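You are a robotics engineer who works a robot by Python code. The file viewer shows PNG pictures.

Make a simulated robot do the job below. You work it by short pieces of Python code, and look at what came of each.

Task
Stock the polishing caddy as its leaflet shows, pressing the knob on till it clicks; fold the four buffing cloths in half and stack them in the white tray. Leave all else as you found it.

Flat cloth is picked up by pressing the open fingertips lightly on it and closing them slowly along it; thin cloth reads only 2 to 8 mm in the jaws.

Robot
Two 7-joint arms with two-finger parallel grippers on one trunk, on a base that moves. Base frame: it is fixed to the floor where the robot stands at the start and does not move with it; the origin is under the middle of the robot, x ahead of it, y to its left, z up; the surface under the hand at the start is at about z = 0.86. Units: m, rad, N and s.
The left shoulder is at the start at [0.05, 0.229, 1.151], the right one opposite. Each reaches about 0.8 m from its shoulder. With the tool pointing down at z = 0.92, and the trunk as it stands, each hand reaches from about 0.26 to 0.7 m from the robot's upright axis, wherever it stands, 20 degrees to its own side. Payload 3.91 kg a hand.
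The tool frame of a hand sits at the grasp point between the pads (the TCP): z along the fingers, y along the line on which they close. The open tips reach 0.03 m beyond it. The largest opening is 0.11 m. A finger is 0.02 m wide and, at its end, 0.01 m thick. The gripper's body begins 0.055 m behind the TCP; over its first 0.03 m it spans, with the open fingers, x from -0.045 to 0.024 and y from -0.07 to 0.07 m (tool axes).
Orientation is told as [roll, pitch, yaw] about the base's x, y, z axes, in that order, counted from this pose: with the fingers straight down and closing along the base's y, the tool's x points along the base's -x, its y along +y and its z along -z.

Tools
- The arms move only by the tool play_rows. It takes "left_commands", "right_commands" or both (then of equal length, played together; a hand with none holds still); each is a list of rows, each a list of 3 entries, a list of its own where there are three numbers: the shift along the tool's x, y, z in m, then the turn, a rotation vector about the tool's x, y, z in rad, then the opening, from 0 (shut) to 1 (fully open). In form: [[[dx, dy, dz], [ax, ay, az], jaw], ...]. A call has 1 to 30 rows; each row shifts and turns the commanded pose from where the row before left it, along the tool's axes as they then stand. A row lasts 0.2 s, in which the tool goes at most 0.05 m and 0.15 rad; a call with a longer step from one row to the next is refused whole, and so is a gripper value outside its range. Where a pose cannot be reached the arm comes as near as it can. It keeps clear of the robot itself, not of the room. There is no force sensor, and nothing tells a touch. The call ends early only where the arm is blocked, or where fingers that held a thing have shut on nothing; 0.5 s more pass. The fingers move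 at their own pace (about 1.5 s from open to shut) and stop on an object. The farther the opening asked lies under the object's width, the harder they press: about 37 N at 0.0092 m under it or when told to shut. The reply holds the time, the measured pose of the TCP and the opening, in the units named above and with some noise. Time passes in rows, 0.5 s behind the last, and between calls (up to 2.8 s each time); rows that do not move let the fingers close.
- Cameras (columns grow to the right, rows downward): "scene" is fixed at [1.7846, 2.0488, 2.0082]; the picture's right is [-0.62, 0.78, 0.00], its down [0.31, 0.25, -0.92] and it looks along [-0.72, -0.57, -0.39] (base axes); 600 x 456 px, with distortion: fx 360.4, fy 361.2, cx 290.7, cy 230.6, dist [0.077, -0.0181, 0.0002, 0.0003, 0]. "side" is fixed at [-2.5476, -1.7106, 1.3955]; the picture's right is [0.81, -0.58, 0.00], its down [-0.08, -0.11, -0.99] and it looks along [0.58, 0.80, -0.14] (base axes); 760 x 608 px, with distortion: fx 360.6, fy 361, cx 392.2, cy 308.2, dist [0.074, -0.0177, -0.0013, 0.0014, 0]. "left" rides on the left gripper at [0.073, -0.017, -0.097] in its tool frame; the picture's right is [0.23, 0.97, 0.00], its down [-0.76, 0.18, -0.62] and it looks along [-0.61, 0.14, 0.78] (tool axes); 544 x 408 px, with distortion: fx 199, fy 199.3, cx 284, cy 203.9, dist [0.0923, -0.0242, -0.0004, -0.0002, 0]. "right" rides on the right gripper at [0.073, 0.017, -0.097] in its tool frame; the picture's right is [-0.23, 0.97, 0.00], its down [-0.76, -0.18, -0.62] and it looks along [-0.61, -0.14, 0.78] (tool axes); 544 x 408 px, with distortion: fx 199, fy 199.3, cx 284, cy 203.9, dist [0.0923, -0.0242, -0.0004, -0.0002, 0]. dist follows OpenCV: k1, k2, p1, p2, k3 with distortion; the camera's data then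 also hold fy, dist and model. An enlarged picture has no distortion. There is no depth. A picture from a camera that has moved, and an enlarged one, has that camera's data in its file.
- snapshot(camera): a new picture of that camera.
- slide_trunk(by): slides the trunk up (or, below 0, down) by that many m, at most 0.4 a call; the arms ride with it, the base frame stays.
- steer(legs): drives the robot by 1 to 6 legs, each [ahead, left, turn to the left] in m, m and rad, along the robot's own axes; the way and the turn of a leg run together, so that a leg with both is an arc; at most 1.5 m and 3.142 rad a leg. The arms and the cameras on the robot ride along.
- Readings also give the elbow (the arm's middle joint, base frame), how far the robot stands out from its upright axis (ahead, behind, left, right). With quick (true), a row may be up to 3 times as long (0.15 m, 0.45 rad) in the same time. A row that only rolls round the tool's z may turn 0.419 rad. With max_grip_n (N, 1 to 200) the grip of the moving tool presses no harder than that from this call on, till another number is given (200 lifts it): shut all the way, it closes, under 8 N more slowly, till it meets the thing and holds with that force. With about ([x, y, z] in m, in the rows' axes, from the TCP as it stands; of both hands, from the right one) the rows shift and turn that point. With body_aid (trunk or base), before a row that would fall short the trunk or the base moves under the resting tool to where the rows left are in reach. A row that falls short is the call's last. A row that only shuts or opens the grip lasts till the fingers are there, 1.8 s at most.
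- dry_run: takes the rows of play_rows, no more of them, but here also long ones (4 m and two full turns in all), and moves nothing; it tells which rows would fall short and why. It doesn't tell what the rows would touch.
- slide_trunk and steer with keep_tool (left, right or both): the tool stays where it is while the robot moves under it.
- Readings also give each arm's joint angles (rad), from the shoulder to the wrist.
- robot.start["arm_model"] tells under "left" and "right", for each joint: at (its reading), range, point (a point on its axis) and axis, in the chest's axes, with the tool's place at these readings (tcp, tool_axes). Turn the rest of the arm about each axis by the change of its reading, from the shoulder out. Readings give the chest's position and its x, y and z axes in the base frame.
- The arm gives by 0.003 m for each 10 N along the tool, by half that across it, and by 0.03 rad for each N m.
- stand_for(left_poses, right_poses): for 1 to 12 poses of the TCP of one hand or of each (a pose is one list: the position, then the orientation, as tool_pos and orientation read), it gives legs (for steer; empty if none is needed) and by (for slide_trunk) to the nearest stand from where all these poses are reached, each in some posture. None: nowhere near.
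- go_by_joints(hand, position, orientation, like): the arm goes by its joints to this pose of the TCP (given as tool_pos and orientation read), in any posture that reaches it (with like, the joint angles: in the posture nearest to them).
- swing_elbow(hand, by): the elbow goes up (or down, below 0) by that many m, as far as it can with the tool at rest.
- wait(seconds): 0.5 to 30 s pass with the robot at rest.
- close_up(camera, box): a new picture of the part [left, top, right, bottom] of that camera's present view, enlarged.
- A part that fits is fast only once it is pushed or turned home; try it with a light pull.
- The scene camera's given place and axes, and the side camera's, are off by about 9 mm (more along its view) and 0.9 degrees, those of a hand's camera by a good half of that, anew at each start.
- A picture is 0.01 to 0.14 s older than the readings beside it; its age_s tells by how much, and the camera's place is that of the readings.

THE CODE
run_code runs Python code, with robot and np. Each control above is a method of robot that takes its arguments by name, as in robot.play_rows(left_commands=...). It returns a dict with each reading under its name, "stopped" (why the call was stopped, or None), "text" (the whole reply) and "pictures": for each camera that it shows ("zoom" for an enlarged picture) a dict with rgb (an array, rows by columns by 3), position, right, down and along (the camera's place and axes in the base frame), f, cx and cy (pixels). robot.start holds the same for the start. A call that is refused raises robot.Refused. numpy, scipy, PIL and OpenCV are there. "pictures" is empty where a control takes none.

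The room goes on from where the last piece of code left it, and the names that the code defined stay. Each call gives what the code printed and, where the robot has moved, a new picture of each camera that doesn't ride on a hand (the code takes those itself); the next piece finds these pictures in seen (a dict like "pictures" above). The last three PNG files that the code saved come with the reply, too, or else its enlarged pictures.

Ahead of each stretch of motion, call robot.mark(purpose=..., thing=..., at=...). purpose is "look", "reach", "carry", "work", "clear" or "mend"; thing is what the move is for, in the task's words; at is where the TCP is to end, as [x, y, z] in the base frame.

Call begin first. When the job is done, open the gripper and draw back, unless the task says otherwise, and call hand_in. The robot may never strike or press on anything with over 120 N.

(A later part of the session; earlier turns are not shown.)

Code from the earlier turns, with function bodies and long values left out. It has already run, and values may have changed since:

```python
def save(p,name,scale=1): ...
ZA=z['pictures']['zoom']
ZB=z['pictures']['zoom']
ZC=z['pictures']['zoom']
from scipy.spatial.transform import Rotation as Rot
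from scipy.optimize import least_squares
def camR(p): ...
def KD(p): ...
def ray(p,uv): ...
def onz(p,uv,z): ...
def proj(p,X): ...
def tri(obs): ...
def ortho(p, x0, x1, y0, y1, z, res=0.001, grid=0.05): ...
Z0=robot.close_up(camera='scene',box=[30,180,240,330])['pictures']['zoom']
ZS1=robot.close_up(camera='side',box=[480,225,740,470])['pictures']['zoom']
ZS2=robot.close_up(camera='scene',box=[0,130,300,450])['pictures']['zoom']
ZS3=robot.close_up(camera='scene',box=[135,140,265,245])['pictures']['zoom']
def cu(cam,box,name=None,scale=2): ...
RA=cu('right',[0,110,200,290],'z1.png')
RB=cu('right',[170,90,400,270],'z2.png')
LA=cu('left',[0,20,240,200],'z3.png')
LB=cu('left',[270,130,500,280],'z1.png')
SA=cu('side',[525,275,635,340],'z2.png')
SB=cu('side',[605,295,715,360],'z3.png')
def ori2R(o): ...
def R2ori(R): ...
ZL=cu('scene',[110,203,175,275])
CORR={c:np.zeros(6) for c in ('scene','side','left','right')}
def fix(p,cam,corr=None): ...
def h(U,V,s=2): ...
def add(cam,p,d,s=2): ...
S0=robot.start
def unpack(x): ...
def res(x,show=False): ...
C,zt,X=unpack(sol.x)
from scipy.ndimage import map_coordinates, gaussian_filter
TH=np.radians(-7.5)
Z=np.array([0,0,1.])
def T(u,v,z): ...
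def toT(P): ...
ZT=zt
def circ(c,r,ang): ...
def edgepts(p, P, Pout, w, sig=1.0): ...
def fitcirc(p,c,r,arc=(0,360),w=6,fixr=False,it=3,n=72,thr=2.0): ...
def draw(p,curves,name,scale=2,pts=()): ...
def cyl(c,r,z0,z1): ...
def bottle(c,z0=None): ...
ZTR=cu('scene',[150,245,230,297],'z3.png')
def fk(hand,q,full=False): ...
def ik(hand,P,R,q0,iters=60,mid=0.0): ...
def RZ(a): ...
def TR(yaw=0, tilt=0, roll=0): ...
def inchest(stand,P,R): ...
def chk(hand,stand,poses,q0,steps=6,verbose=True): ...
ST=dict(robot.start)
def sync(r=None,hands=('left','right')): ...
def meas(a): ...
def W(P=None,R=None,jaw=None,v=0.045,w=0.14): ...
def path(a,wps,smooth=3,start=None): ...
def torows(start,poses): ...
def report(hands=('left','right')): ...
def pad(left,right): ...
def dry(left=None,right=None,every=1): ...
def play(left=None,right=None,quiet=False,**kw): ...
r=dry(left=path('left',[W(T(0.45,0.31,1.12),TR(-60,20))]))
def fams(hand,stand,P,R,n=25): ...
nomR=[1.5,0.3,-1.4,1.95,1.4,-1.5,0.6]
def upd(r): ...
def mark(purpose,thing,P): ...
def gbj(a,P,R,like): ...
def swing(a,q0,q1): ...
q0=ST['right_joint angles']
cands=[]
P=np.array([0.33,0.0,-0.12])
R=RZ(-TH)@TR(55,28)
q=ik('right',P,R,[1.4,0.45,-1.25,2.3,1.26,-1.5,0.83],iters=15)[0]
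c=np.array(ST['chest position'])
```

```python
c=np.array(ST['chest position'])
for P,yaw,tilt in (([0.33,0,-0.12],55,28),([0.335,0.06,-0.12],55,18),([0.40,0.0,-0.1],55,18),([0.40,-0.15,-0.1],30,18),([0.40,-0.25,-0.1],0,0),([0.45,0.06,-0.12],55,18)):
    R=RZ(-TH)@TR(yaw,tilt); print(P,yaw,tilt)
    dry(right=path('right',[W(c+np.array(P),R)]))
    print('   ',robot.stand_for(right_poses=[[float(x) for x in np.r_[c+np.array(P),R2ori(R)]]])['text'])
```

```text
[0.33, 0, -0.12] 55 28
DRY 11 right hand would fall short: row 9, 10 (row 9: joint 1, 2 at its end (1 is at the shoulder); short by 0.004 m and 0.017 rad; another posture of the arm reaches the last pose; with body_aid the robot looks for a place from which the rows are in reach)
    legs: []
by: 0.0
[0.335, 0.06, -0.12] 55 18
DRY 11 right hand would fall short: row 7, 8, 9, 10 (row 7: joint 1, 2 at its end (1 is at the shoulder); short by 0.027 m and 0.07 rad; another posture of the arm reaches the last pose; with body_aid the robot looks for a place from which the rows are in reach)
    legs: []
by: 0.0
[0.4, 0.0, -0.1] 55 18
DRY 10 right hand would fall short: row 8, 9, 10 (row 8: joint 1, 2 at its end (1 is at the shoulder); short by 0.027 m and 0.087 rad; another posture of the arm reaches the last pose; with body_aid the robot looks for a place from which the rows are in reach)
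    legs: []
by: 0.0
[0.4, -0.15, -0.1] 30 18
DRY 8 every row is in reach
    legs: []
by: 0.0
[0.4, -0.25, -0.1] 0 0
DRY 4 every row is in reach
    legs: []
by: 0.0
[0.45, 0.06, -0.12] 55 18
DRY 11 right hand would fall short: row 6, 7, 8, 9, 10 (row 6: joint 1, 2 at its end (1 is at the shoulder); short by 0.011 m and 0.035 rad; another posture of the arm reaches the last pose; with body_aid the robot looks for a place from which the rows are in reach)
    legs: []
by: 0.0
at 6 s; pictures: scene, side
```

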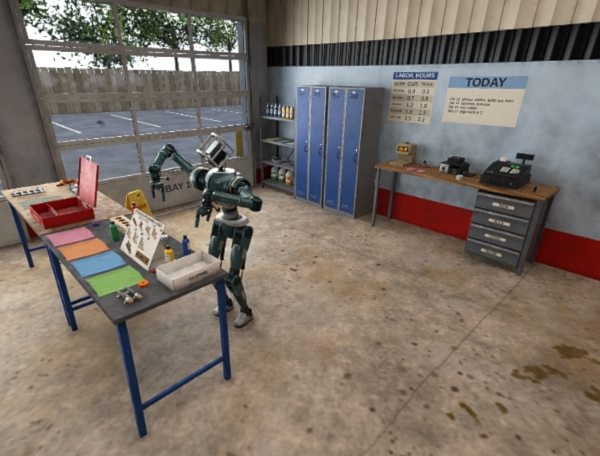

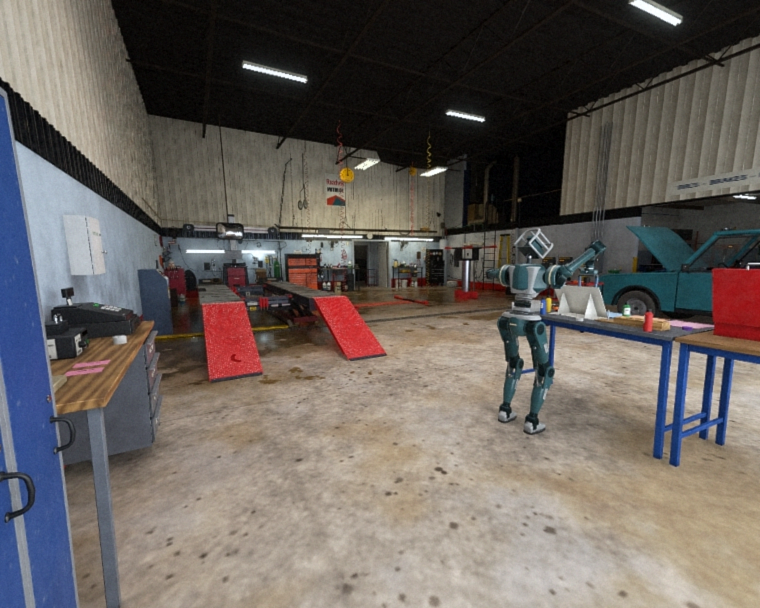

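```python
c=np.array(ST['chest position']); q0=ST['right_joint angles']
mark('reach','blue bottle',T(0.481,0.22,0.98))
done=False
for P,yaw,tilt in (([0.36,0.03,-0.07],55,18),([0.36,-0.02,-0.04],50,18),([0.35,-0.08,-0.05],45,18),([0.36,-0.15,-0.05],35,18),([0.36,-0.2,-0.03],20,15),([0.38,-0.24,-0.05],10,10)):
    R=RZ(-TH)@TR(yaw,tilt)
    for nom in ([1.8,0.5,-1.55,2.1,1.6,-1.4,0.7],[2.3,0.7,-2.0,2.1,1.9,-1.1,0.7]):
        q,e,mg,el=ik('right',np.array(P),R,nom,iters=15)
        try:
            gbj('right',c+np.array(P),R,q); done=True; print('ok',P,yaw,tilt,q); break
        except robot.Refused as ex: print(P,yaw,tilt,q.round(2),np.round(swing('right',q0,q),3),ex)
    if done: break
report()
```

```text
[0.36, 0.03, -0.07] 55 18 [ 1.86  0.35 -1.48  1.99  1.69 -1.39  0.72] [0.212 1.16  0.572] it found no way there; nothing moved
[0.36, 0.03, -0.07] 55 18 [ 2.18  0.33 -1.8   1.99  1.91 -1.09  0.64] [0.221 1.16  0.55 ] it found no way there; nothing moved
[0.36, -0.02, -0.04] 50 18 [ 1.92  0.51 -1.44  2.06  1.78 -1.45  0.73] [0.226 1.17  0.555] it found no way there; nothing moved
[0.36, -0.02, -0.04] 50 18 [ 2.25  0.5  -1.78  2.06  1.97 -1.16  0.64] [0.221 1.17  0.538] it found no way there; nothing moved
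ok [0.35, -0.08, -0.05] 45 18 [ 1.9185  0.7162 -1.4427  2.2131  1.7827 -1.461   0.7534]
left uvz [0.3857 0.2928 1.1189] off cmd mm [0. 0. 0.] rot [0. 0. 0.] gap 0.11 q [ 1.51  1.14 -1.26  1.98  1.78 -1.52 -0.45] elbow [0.13 0.52 1.23]
right uvz [ 0.358  -0.0334  1.1799] off cmd mm [0. 0. 0.] rot [0. 0. 0.] gap 0.11 q [ 1.92  0.72 -1.45  2.21  1.79 -1.46  0.75] elbow [ 0.33 -0.38  1.32]
t 11.4 base [-0.0012  0.0039] hd 7.5 chest [0.0001 0.0001 1.2293]
at 11 s; pictures: scene, side
```

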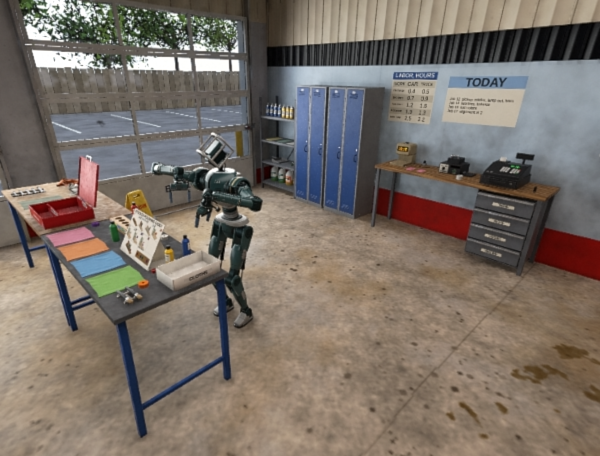

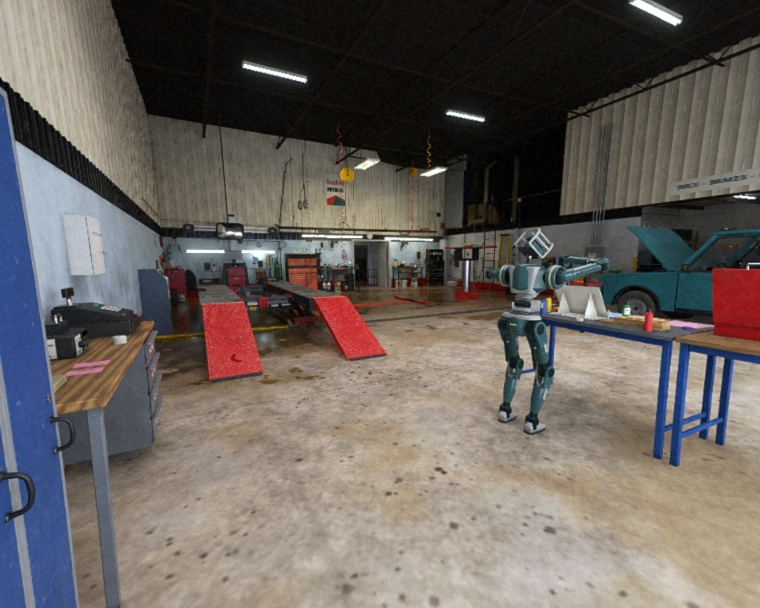

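```python
def snap(a,name=None,scale=2):
    p=robot.snapshot(camera=a)['pictures'][a]
    if name: save(p,name,scale)
    return p
L1=snap('left');R1=snap('right')
def base_now():
    c=np.array(ST['chest position']); ax=np.array(ST['chest axes']); return c[:2],np.arctan2(ax[0][1],ax[0][0])
def legs_to(pts,arc=True):
    p,hd=base_now(); legs=[]
    for u,v,h_ in pts:
        p2=T(u,v,0)[:2]; dh=(TH+np.radians(h_)-hd+np.pi)%(2*np.pi)-np.pi
        d=RZ(-hd)[:2,:2]@(p2-p)
        if arc and abs(dh)>1e-4: d=np.linalg.solve(np.array([[np.sin(dh),-(1-np.cos(dh))],[1-np.cos(dh),np.sin(dh)]])/dh,d)
        legs.append([float(d[0]),float(d[1]),float(dh)]); p,hd=p2,hd+dh
    return legs
lg=legs_to([(0.12,0.12,0)]); print(lg)
mark('reach','yellow and blue bottles',T(0.634,0.293,0.98))
r=upd(robot.steer(legs=lg)); report(); print(r['text'])
L2=snap('left');R2=snap('right')
def bottle(c,z0=None):
    z0=ZT if z0 is None else z0
    return cyl(c,0.0237,z0+0.002,z0+0.117)+cyl(c,0.012,z0+0.134,z0+0.154)
def world(): return bottle(X['bcap'])+bottle(X['ycap'])+cyl(X['knob'],0.013,ZT,ZT+0.017)+cyl(X['orange'],0.027,ZT,ZT+0.022)+cyl(X['white'],0.027,ZT,ZT+0.022)
def vis(p,curves): return [c for c in curves if (((c-p['position'])@np.array(p['along']))/np.linalg.norm(c-p['position'],axis=1)).min()>0.52]
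for p,a,nm in ((L2,'left','l.png'),(R2,'right','r.png')):
    q=fix(p,a); draw(q,vis(q,world()),nm)
```

```text
[[0.12758927319711613, 0.11186821995977729, -0.13089969389957457]]
left uvz [0.5405 0.3614 1.1192] off cmd mm [0. 0. 0.] rot [0. 0. 0.] gap 0.11 q [ 1.51  1.14 -1.26  1.98  1.78 -1.52 -0.45] elbow [0.32 0.62 1.23]
right uvz [0.4701 0.0414 1.1797] off cmd mm [0. 0. 0.] rot [0. 0. 0.] gap 0.11 q [ 1.92  0.72 -1.45  2.21  1.79 -1.46  0.75] elbow [ 0.4  -0.3   1.32]
t 13.5 base [0.1212 0.1194] hd -0.1 chest [0.1198 0.1216 1.2296]
time: 13.5
left_tool_pos: [0.5831, 0.2878, 1.1192]
left_orientation: [0.002, -0.316, -1.44]
left_finger_gap: 0.11
left_joint angles: [1.51, 1.138, -1.264, 1.981, 1.785, -1.525, -0.447]
left_elbow: [0.3959, 0.5769, 1.226]
right_tool_pos: [0.4715, -0.0203, 1.1797]
right_orientation: [0.002, -0.312, 0.655]
right_finger_gap: 0.11
right_joint angles: [1.922, 0.717, -1.447, 2.211, 1.787, -1.459, 0.75]
right_elbow: [0.359, -0.3461, 1.3171]
trunk travel left (down, up): [-0.45, 0.053]
robot x, y, heading: [0.1358, 0.1026, -0.132]
stands out: [0.49, 0.3, 0.57, 0.48]
chest position: [0.1346, 0.1049, 1.2296]
chest axes: [[0.9914, -0.1308, 0.0002], [0.1308, 0.9914, 0.0], [-0.0002, 0.0, 1.0]]
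at 13 s; pictures: scene, side, l.png, r.png
```

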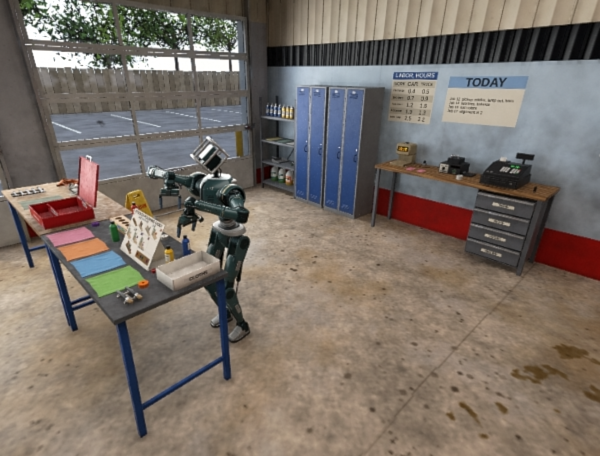

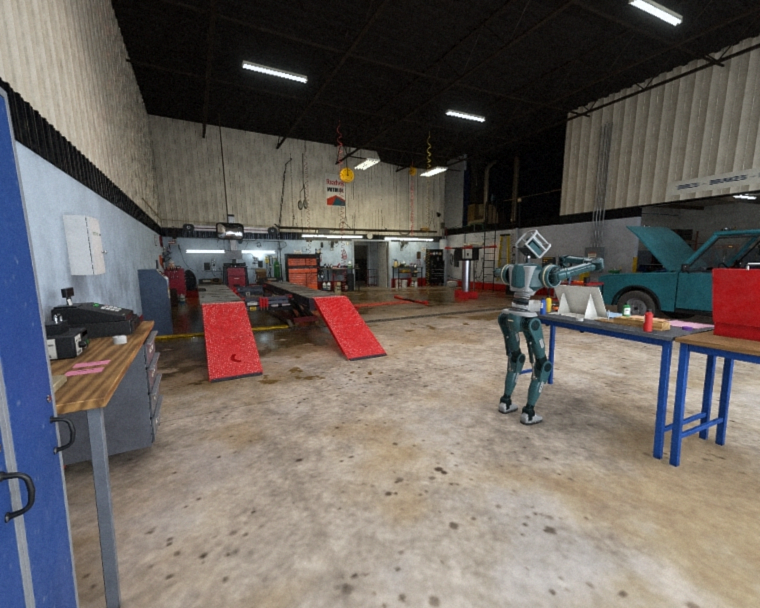

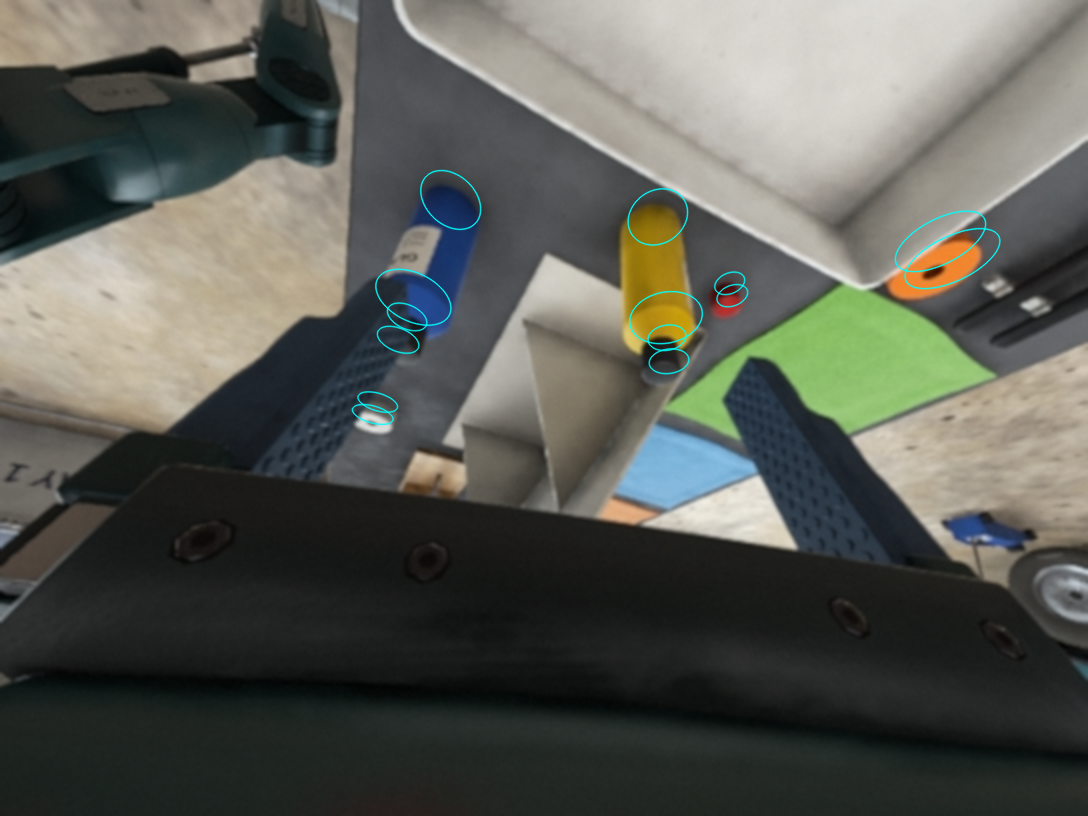

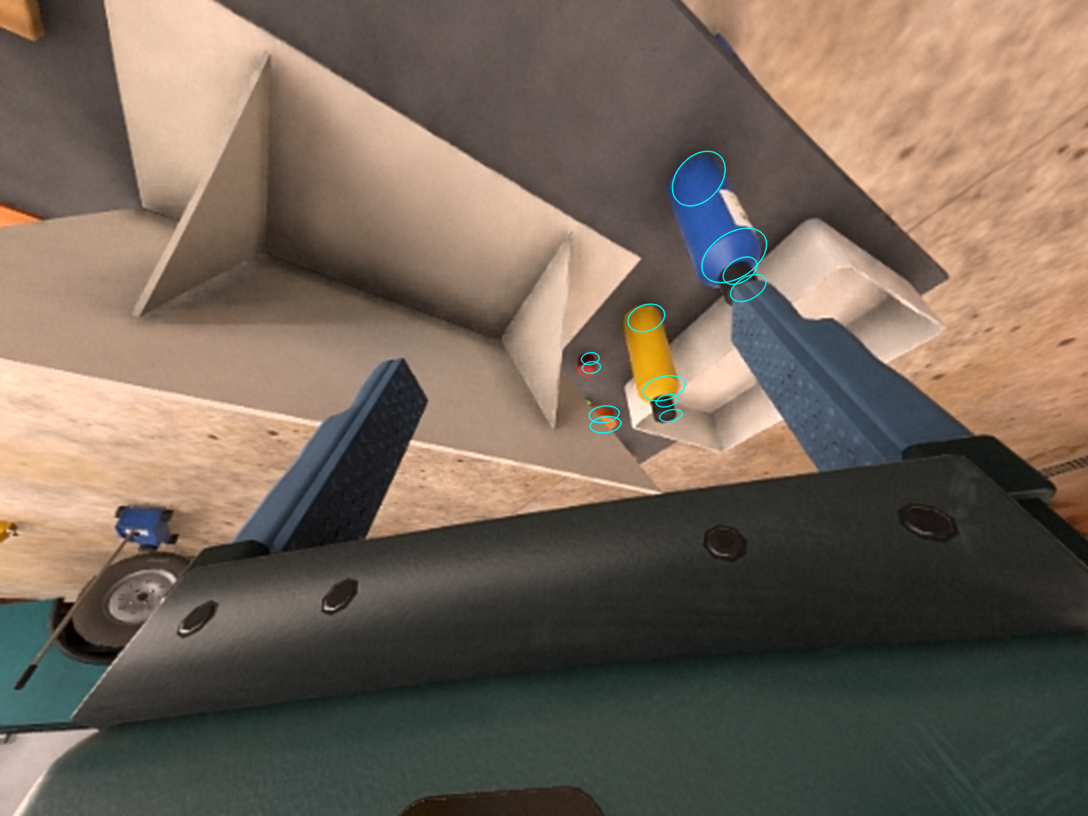

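```python
SH=[]  # shots with the readings of their moment
def shot(a,box=None,name=None,scale=2):
    p=cu(a,box,name,scale) if box is not None else snap(a,name,scale)
    p=dict(p); p['cam']=a; p['st']=dict(ST); return p
LC=shot('left',[100,70,300,250],'z1.png')
LD=shot('left',[290,90,510,290],'z2.png')
RC=shot('right',[270,60,490,245],'z3.png')
```

```text
at 13 s; pictures: z1.png, z2.png, z3.png
```

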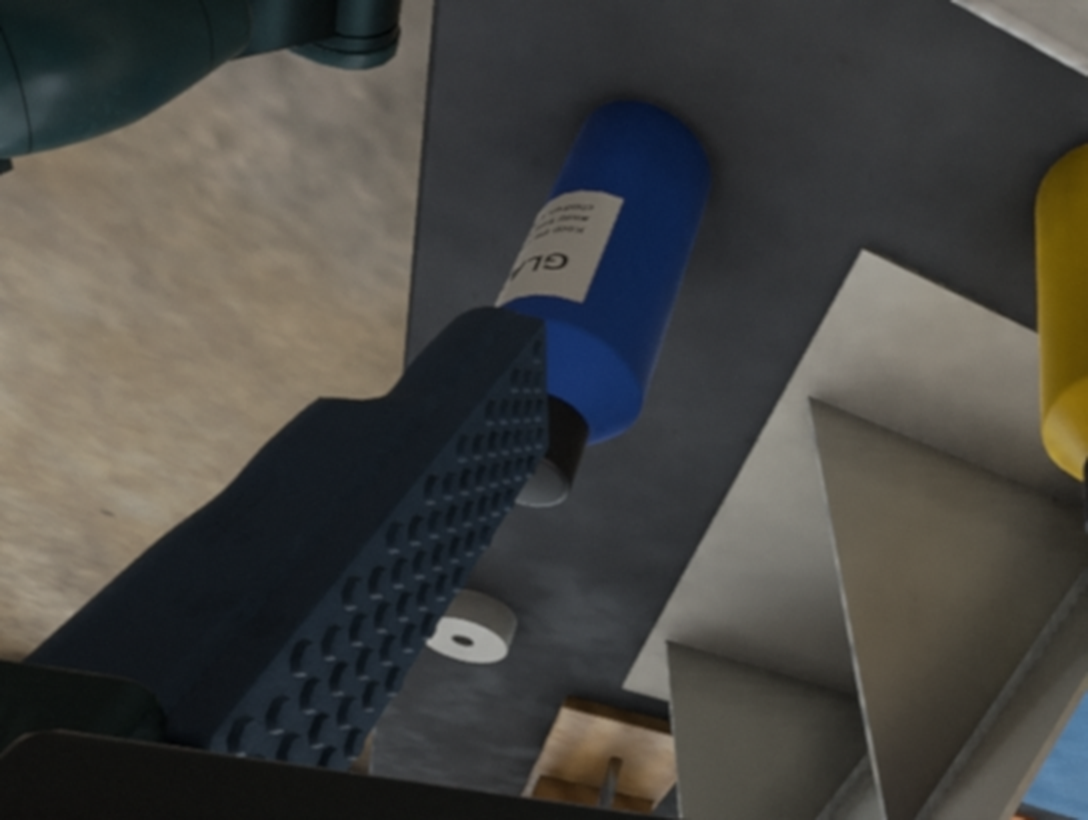

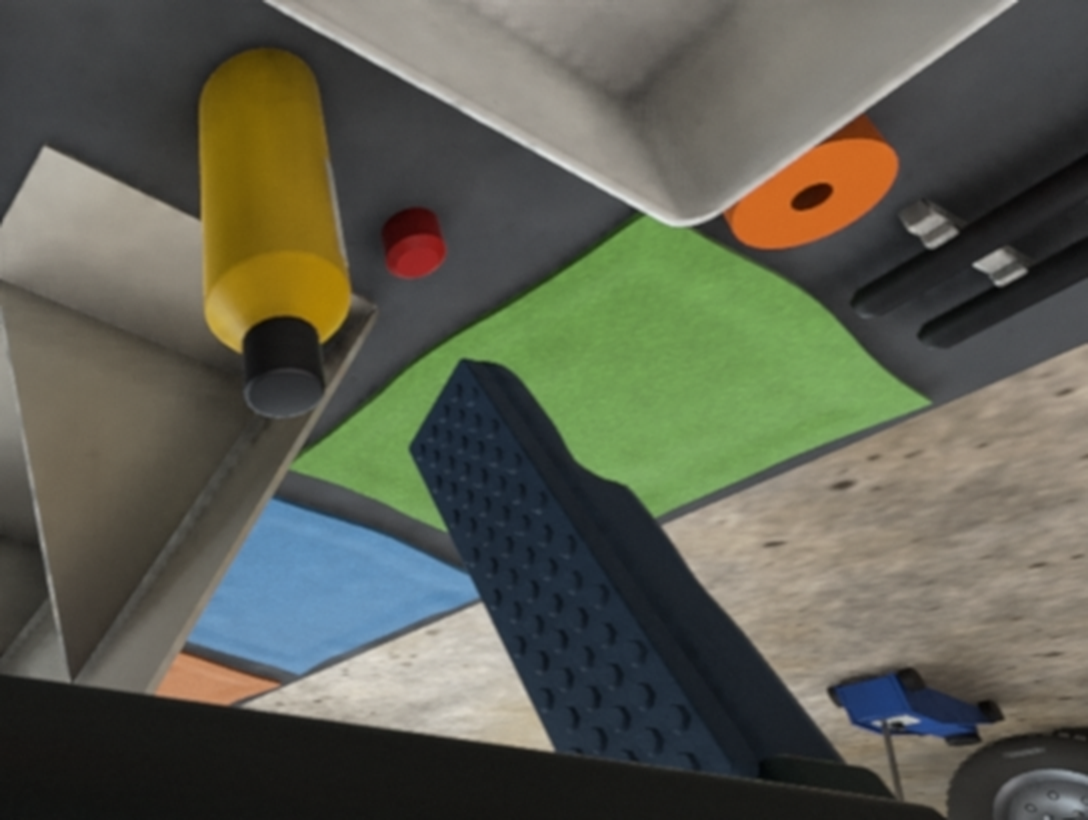

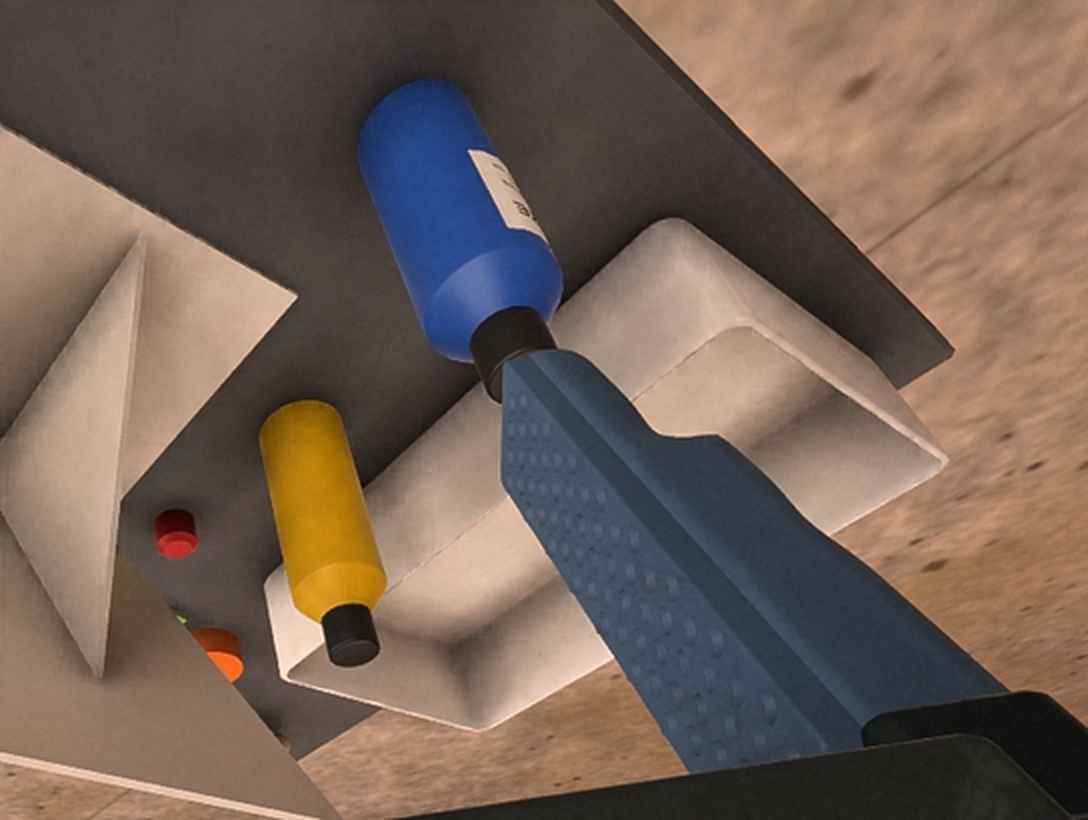

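```python
RD=shot('right',[0,0,330,285],'z1.png')
ZH=shot('scene',[150,175,230,250],'z2.png')
SHs=shot('side',[545,250,625,325],'z3.png')
```

```text
at 13 s; pictures: z1.png, z2.png, z3.png
```

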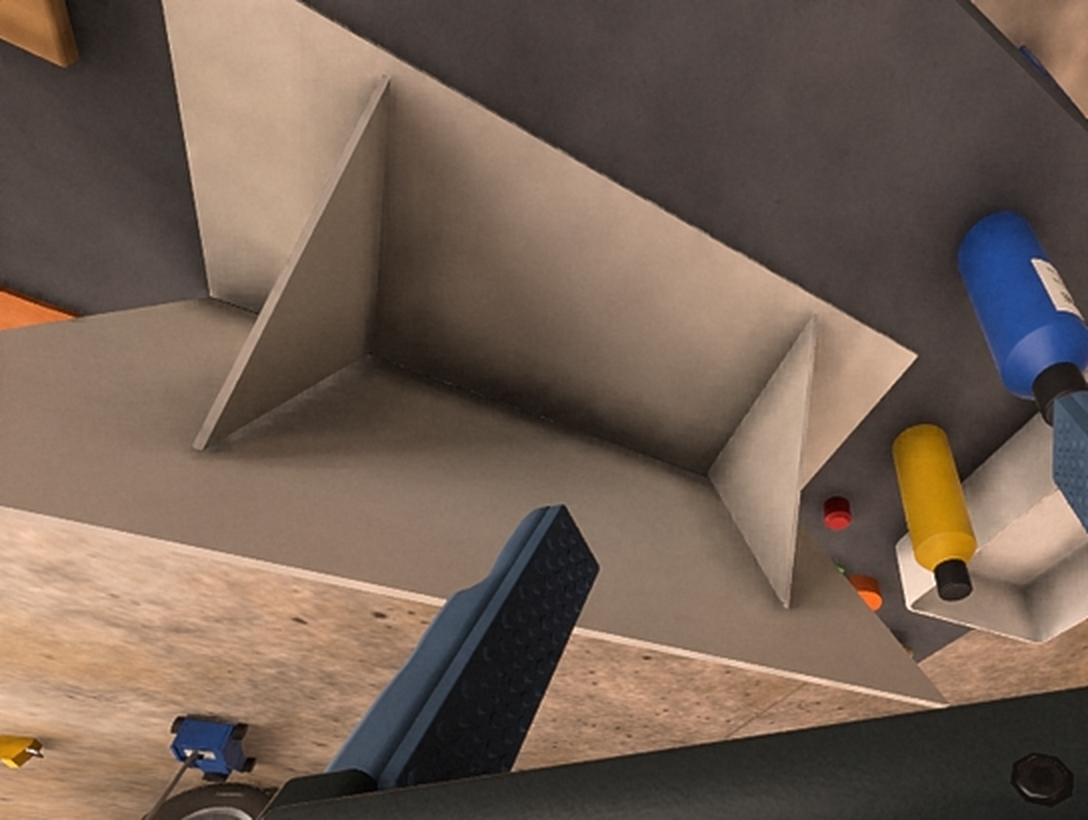

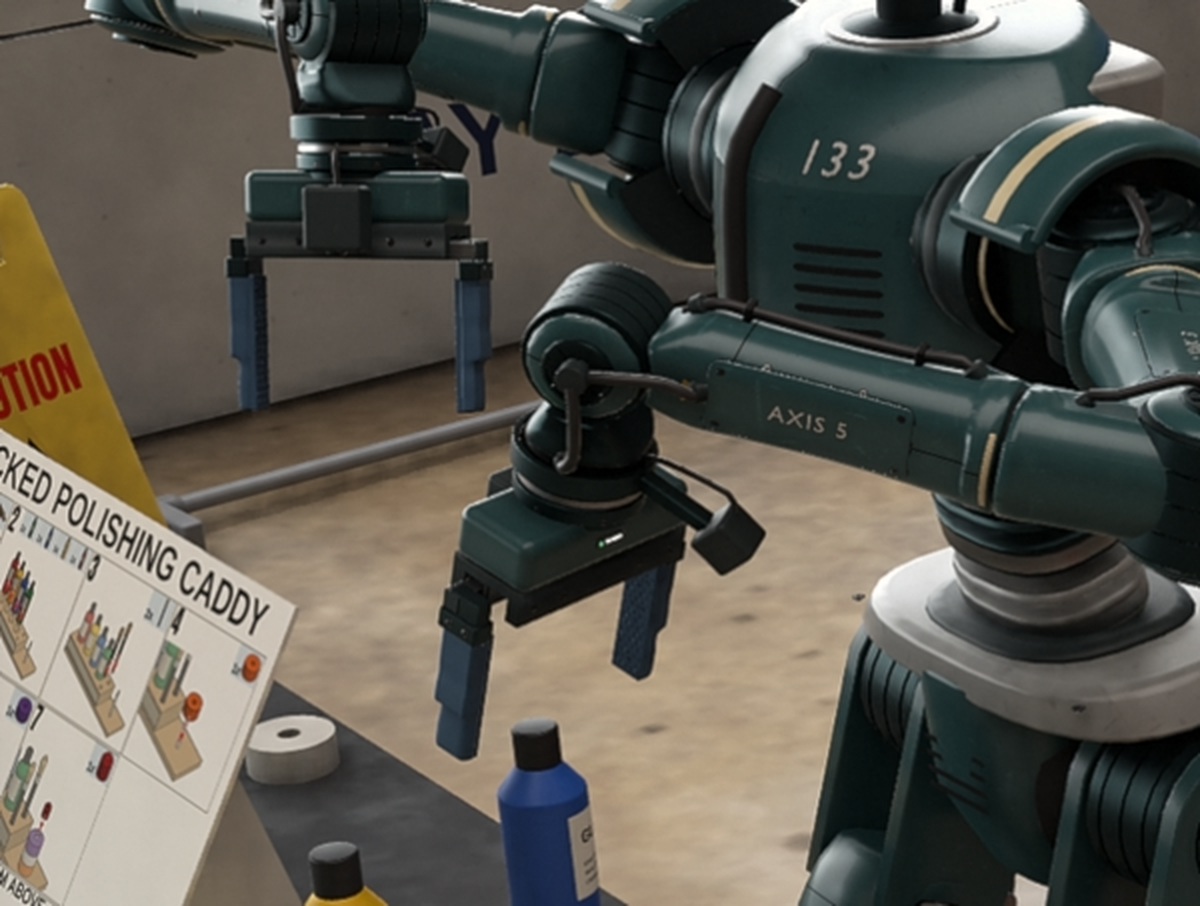

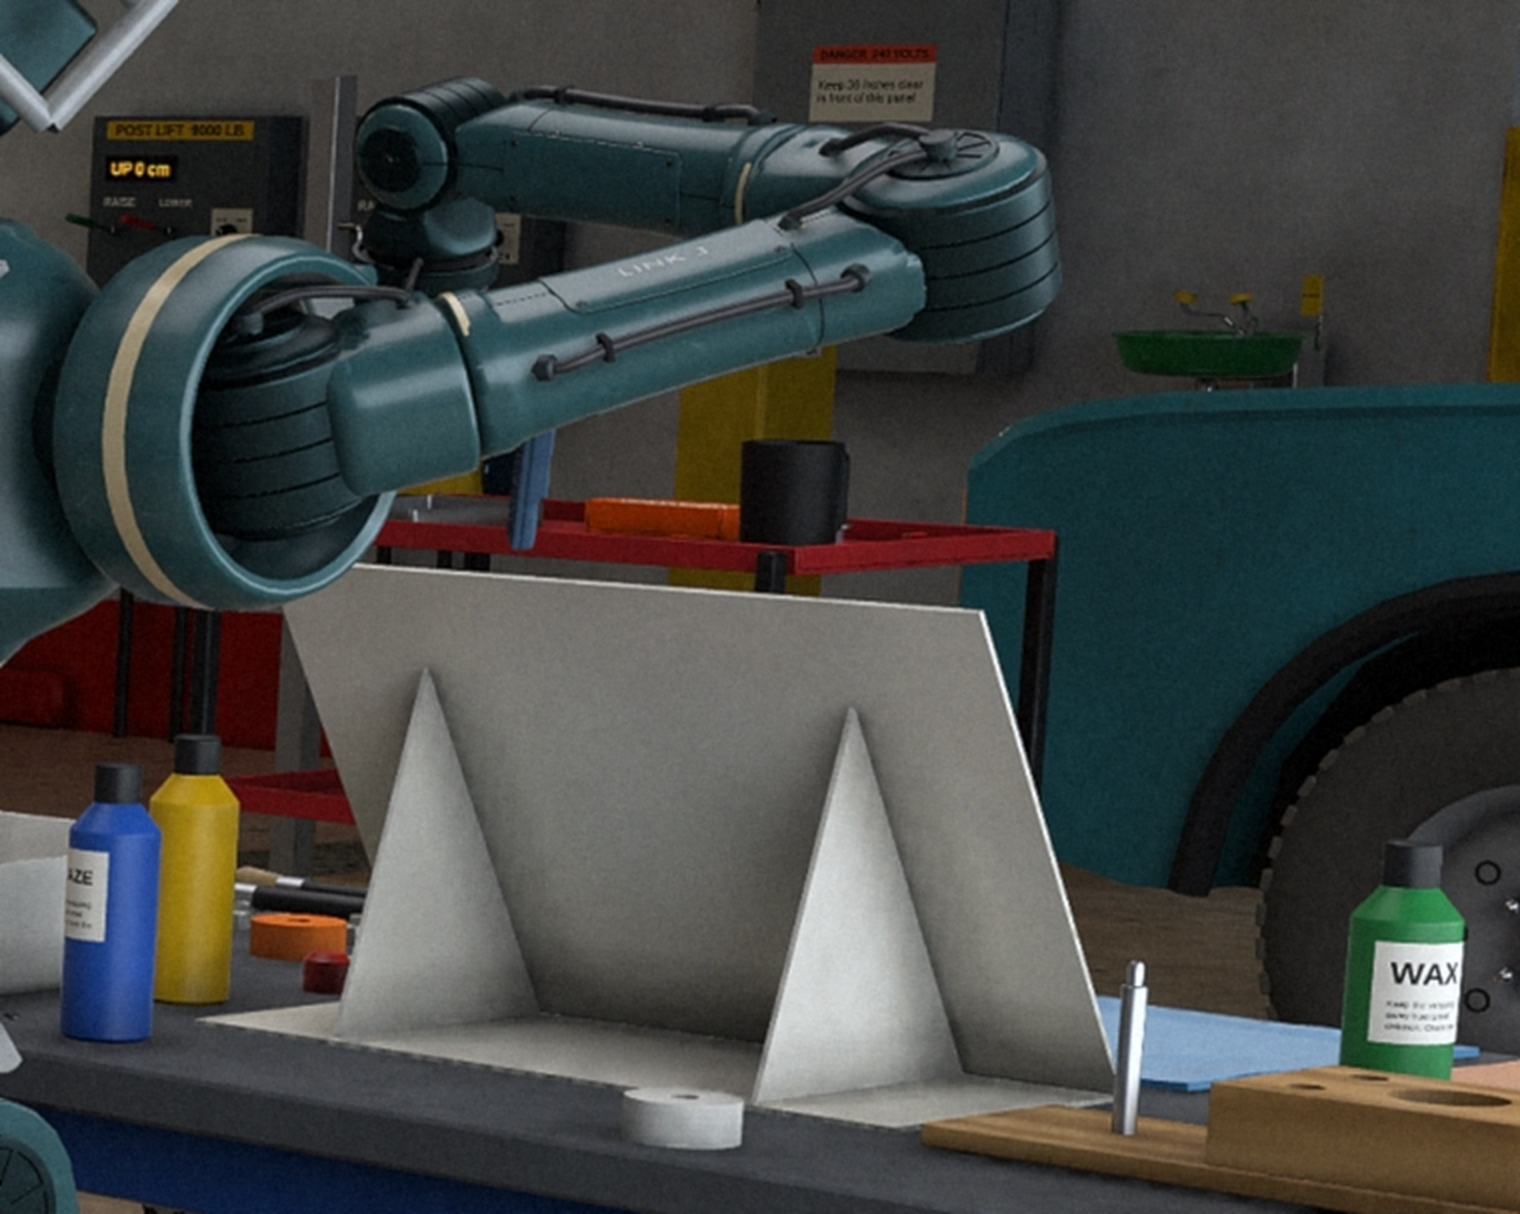

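```python
for p,a in ((RA,'right'),(RB,'right'),(LA,'left'),(LB,'left')): p['cam']=a; p['st']=dict(S0)
for p in (ZL,ZA,ZB,ZS2,ZS3,ZTR,Z0): p['cam']='scene'; p['st']=dict(S0)
for p in (SA,SB,ZC,ZS1): p['cam']='side'; p['st']=dict(S0)
# nominal mounts, averaged over the shots
MOUNT={}
for a,ps in (('left',(LA,LC)),('right',(RA,RC))):
    Rs=[];ts=[]
    for p in ps:
        P=np.array(p['st'][a+'_tool_pos']);R=ori2R(p['st'][a+'_orientation'])
        Rs.append(R.T@camR(p)); ts.append(R.T@(p['position']-P)); print(a,ts[-1],Rot.from_matrix(Rs[-1]).as_rotvec())
    MOUNT[a]=(np.mean(ts,0),Rot.from_matrix(np.array(Rs)).mean().as_matrix())
def intool(p,corr=None):
    a=p['cam']; q=dict(p); q['position']=MOUNT[a][0]; q['right'],q['down'],q['along']=MOUNT[a][1].T
    return fix(q,a,corr)
# corners: (picture, side y, side x, pixel); edges: second point on the long edge
FC=[(LC,-1,1,(544,321),(206,749)),(LC,-1,-1,(546,450),(349,769)),(LD,1,1,(462,359),(732,774)),(LD,1,-1,(409,447),(554,751)),(LB,1,1,(519,278),(842,777)),(LB,1,-1,(455,385),(629,749)),(LA,-1,1,(899,542),(655,815)),(LA,-1,-1,(901,672),(815,815)),
    (RC,1,1,(504,364),(836,753)),(RC,1,-1,(502,485),(692,773)),(RD,-1,1,(563,505),(396,786)),(RD,-1,-1,(600,569),(511,771)),(RA,-1,1,(876,313),(607,752)),(RA,-1,-1,(931,411),(795,725)),(RB,1,1,(917,241),None),(RB,1,-1,(914,368),(1087,628)),(RB,-1,1,(163,402),None),(RB,-1,-1,(220,498),(84,811))]
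BE=[(LD,(10,678),(750,779)),(LC,(200,748),(700,812)),(LB,(10,660),(620,748)),(RA,(620,750),(1080,686)),(RB,(100,809),(1080,663)),(RD,(400,787),(1080,687))]
def snapline(p,A,B,w=2.5,n=25):
    A=np.array(h(*A));B=np.array(h(*B)); im=gaussian_filter(np.asarray(p['rgb']).astype(float),(0.8,0.8,0))
    d=(B-A)/np.linalg.norm(B-A); nn=np.array([-d[1],d[0]]); t=np.arange(-w,w+.01,0.1); out=[]
    for s in np.linspace(0.06,0.94,n):
        q=A+(B-A)*s+t[:,None]*nn
        sm=np.mean([np.stack([map_coordinates(im[...,k],[(q+d*e)[:,1],(q+d*e)[:,0]],order=1,mode='nearest') for k in range(3)],1) for e in (-3,-1.5,0,1.5,3)],0)
        g=np.convolve(np.linalg.norm(np.gradient(sm,axis=0),axis=1),np.ones(11),'same'); out.append(q[np.argmax(g)])
    return np.array(out)
FE=[(p,sy,sx,snapline(p,c,e)) for p,sy,sx,c,e in FC if e is not None]
BEp=[(p,snapline(p,A,B)) for p,A,B in BE]
def linedist(q,A,B,pts):
    a,b=proj(q,[A,B]); d=(b-a)/np.linalg.norm(b-a); return (pts-a)@np.array([-d[1],d[0]])
def fres(x,show=False):
    C={'left':x[:6],'right':x[6:12]}; w,g,zt_,xb,zb,tw,tg=x[12:]; r=[]
    for p,sy,sx,c,e in FC:
        e_=proj(intool(p,C[p['cam']]),[sx*w,sy*g,zt_])[0]-h(*c); r+=list(e_/0.7)
        if show: print('corner',p['cam'],sy,sx,e_.round(1))
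    for p,sy,sx,pts in FE:
        e_=linedist(intool(p,C[p['cam']]),[sx*w,sy*g,zt_],[sx*(w+tw),sy*(g+tg),-0.02],pts); r+=list(e_/2.5)
        if show: print('edge',p['cam'],sy,sx,e_[[0,6,12,18,24]].round(1))
    for p,pts in BEp:
        e_=linedist(intool(p,C[p['cam']]),[xb,-0.03,zb],[xb,0.03,zb],pts); r+=list(e_/1.5)
        if show: print('body',p['cam'],e_[[0,6,12,18,24]].round(1))
    for c in C.values(): r+=list(c[:3]/0.008)+list(c[3:]/[0.004,0.004,0.008])
    r+=[(w-0.01)/0.0005,(g-0.055)/0.0002,(zt_-0.03)/0.0004,(xb-0.015)/0.01,(zb+0.055)/0.005,tw/0.0001,tg/0.0001]
    return np.array(r)
s=least_squares(fres,np.r_[CORR['left'],CORR['right'],0.01,0.055,0.03,0.015,-0.055,0,0],x_scale=0.003,loss='soft_l1')
fres(s.x,True); print(s.cost,s.x[:6],s.x[6:12],s.x[12:]); FINGERFIT=s.x.copy()
print(np.sqrt(np.diag(np.linalg.inv(s.jac.T@s.jac))))
```

```text
left [ 0.0735 -0.0169 -0.0972] [-0.5683 -0.4522  1.2858]
left [ 0.0735 -0.0176 -0.0972] [-0.5699 -0.4498  1.2881]
right [ 0.0729  0.0168 -0.0973] [-0.4799 -0.6027  1.7222]
right [ 0.0729  0.0173 -0.0971] [-0.4792 -0.6053  1.7216]
corner left -1 1 [ 0.6 -1.1]
corner left -1 -1 [ 0.9 -1. ]
corner left 1 1 [ 0.6 -0.6]
corner left 1 -1 [-0.   1.3]
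corner left 1 1 [-0.2 -1. ]
corner left 1 -1 [-0.8  0.6]
corner left -1 1 [-0.5 -0.3]
corner left -1 -1 [-0.2  1.2]
corner right 1 1 [ 1.  -0.3]
corner right 1 -1 [ 0.5 -0.1]
corner right -1 1 [ 0.6 -0.4]
corner right -1 -1 [ 0.1 -0.2]
corner right -1 1 [-1.  -0.4]
corner right -1 -1 [-0.6  0.5]
corner right 1 1 [0.2 0.4]
corner right 1 -1 [ 0.2 -1.5]
corner right -1 1 [ 0.1 -0.2]
corner right -1 -1 [-0.8  1.2]
edge left -1 1 [-0.4 -0.9 -1.5 -1.6 -2.5]
edge left -1 -1 [ 0.3 -0.3 -0.2 -0.5 -1.6]
edge left 1 1 [1.  0.9 0.5 0.5 0.5]
edge left 1 -1 [ 0.3 -0.  -0.2 -0.5 -0.9]
edge left 1 1 [-0.6 -0.9 -0.4  0.1  0.6]
edge left 1 -1 [ 0.4 -0.1 -0.4 -0.8 -1.1]
edge left -1 1 [1.7 1.3 1.6 3.4 9.2]
edge left -1 -1 [ 0.2  0.1 -0.1 -1.  -0.3]
edge right 1 1 [-0.9 -0.9 -0.7 -0.5 -0.4]
edge right 1 -1 [0.2 0.5 0.8 0.6 0.8]
edge right -1 1 [1.  0.8 0.7 0.4 0.4]
edge right -1 -1 [0.4 0.5 0.4 0.4 0.3]
edge right -1 1 [ 1.   0.7  0.5  0.1 -0. ]
edge right -1 -1 [-0.1 -0.3 -0.4 -0.6 -0.8]
edge right 1 -1 [-0.2 -0.3 -0.3 -0.2  0.1]
edge right -1 -1 [-0.1 -0.3 -0.4 -0.6 -0.7]
body left [ 0.4  0.2 -0.1 -0.2  0.5]
body left [ 1.6  0.7 -0.3 -1.2 -2.1]
body left [ 0.3  0.1 -0.1 -0.1 -0.3]
body right [-0.5 -0.5  0.3  0.3  0.7]
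body right [ 0.5  0.4 -0.  -0.2  0.4]
body right [-0.5 -0.1 -0.2 -0.3 -0.4]
63.69530069940955 [-0.001  -0.0068  0.0005 -0.0034 -0.0009  0.0136] [ 0.0072  0.004   0.0006  0.0002 -0.0004  0.0088] [ 0.0096  0.055   0.0299  0.0145 -0.0476  0.0001  0.    ]
[0.003  0.0029 0.0011 0.0004 0.0005 0.0006 0.0031 0.0026 0.001  0.0004 0.0005 0.0006 0.0001 0.0002 0.0004 0.0062 0.0049 0.0001 0.0001]
at 13 s; pictures: none, as the robot has not moved
```

```python
def back(R):
    x=R[:,0].copy(); x[2]=0; return x/np.linalg.norm(x)   # level direction towards the camera side
RyL=TR(-78,16); RbR=TR(55,16)
def bgrasp(c,R,z0=None): return np.array([c[0],c[1],(ZT if z0 is None else z0)+0.116])+0.004*back(R)
gy=bgrasp(X['ycap'],RyL); gb=bgrasp(X['bcap'],RbR)
pl=path('left',[W(gy+0.02*back(RyL)+0.08*Z,RyL,0.72)]); pr=path('right',[W(gb+0.05*back(RbR)+0.125*Z,RbR,0.72),W(gb+0.02*back(RbR)+0.08*Z)])
dry(left=pl+path('left',[W(gy)],start=pl[-1]),right=pr+path('right',[W(gb)],start=pr[-1]))
mark('reach','yellow and blue bottles',gy)
play(pl,pr)
LE=shot('left',[140,20,430,250],'z1.png'); RE=shot('right',[140,20,430,250],'z2.png'); ZH2=shot('scene',[150,205,215,275],'z3.png')
```

```text
DRY 13 every row is in reach
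left uvz [0.6297 0.3169 1.0548] off cmd mm [0.3 0.3 0.1] rot [-0.0017 -0.0004  0.0023] gap 0.079 q [ 1.43  0.82 -1.34  1.62  1.63 -1.46 -0.58] elbow [0.39 0.56 1.2 ]
right uvz [0.4672 0.2007 1.0545] off cmd mm [ 0.2  0.4 -0.2] rot [-0.0027  0.0019 -0.    ] gap 0.079 q [ 1.71  0.16 -1.67  1.94  1.46 -1.27  0.85] elbow [ 0.48 -0.14  1.27]
t 15.3 base [0.1214 0.1197] hd -0.1 chest [0.1202 0.1218 1.2301]
at 15 s; pictures: scene, side, z1.png, z2.png, z3.png
```

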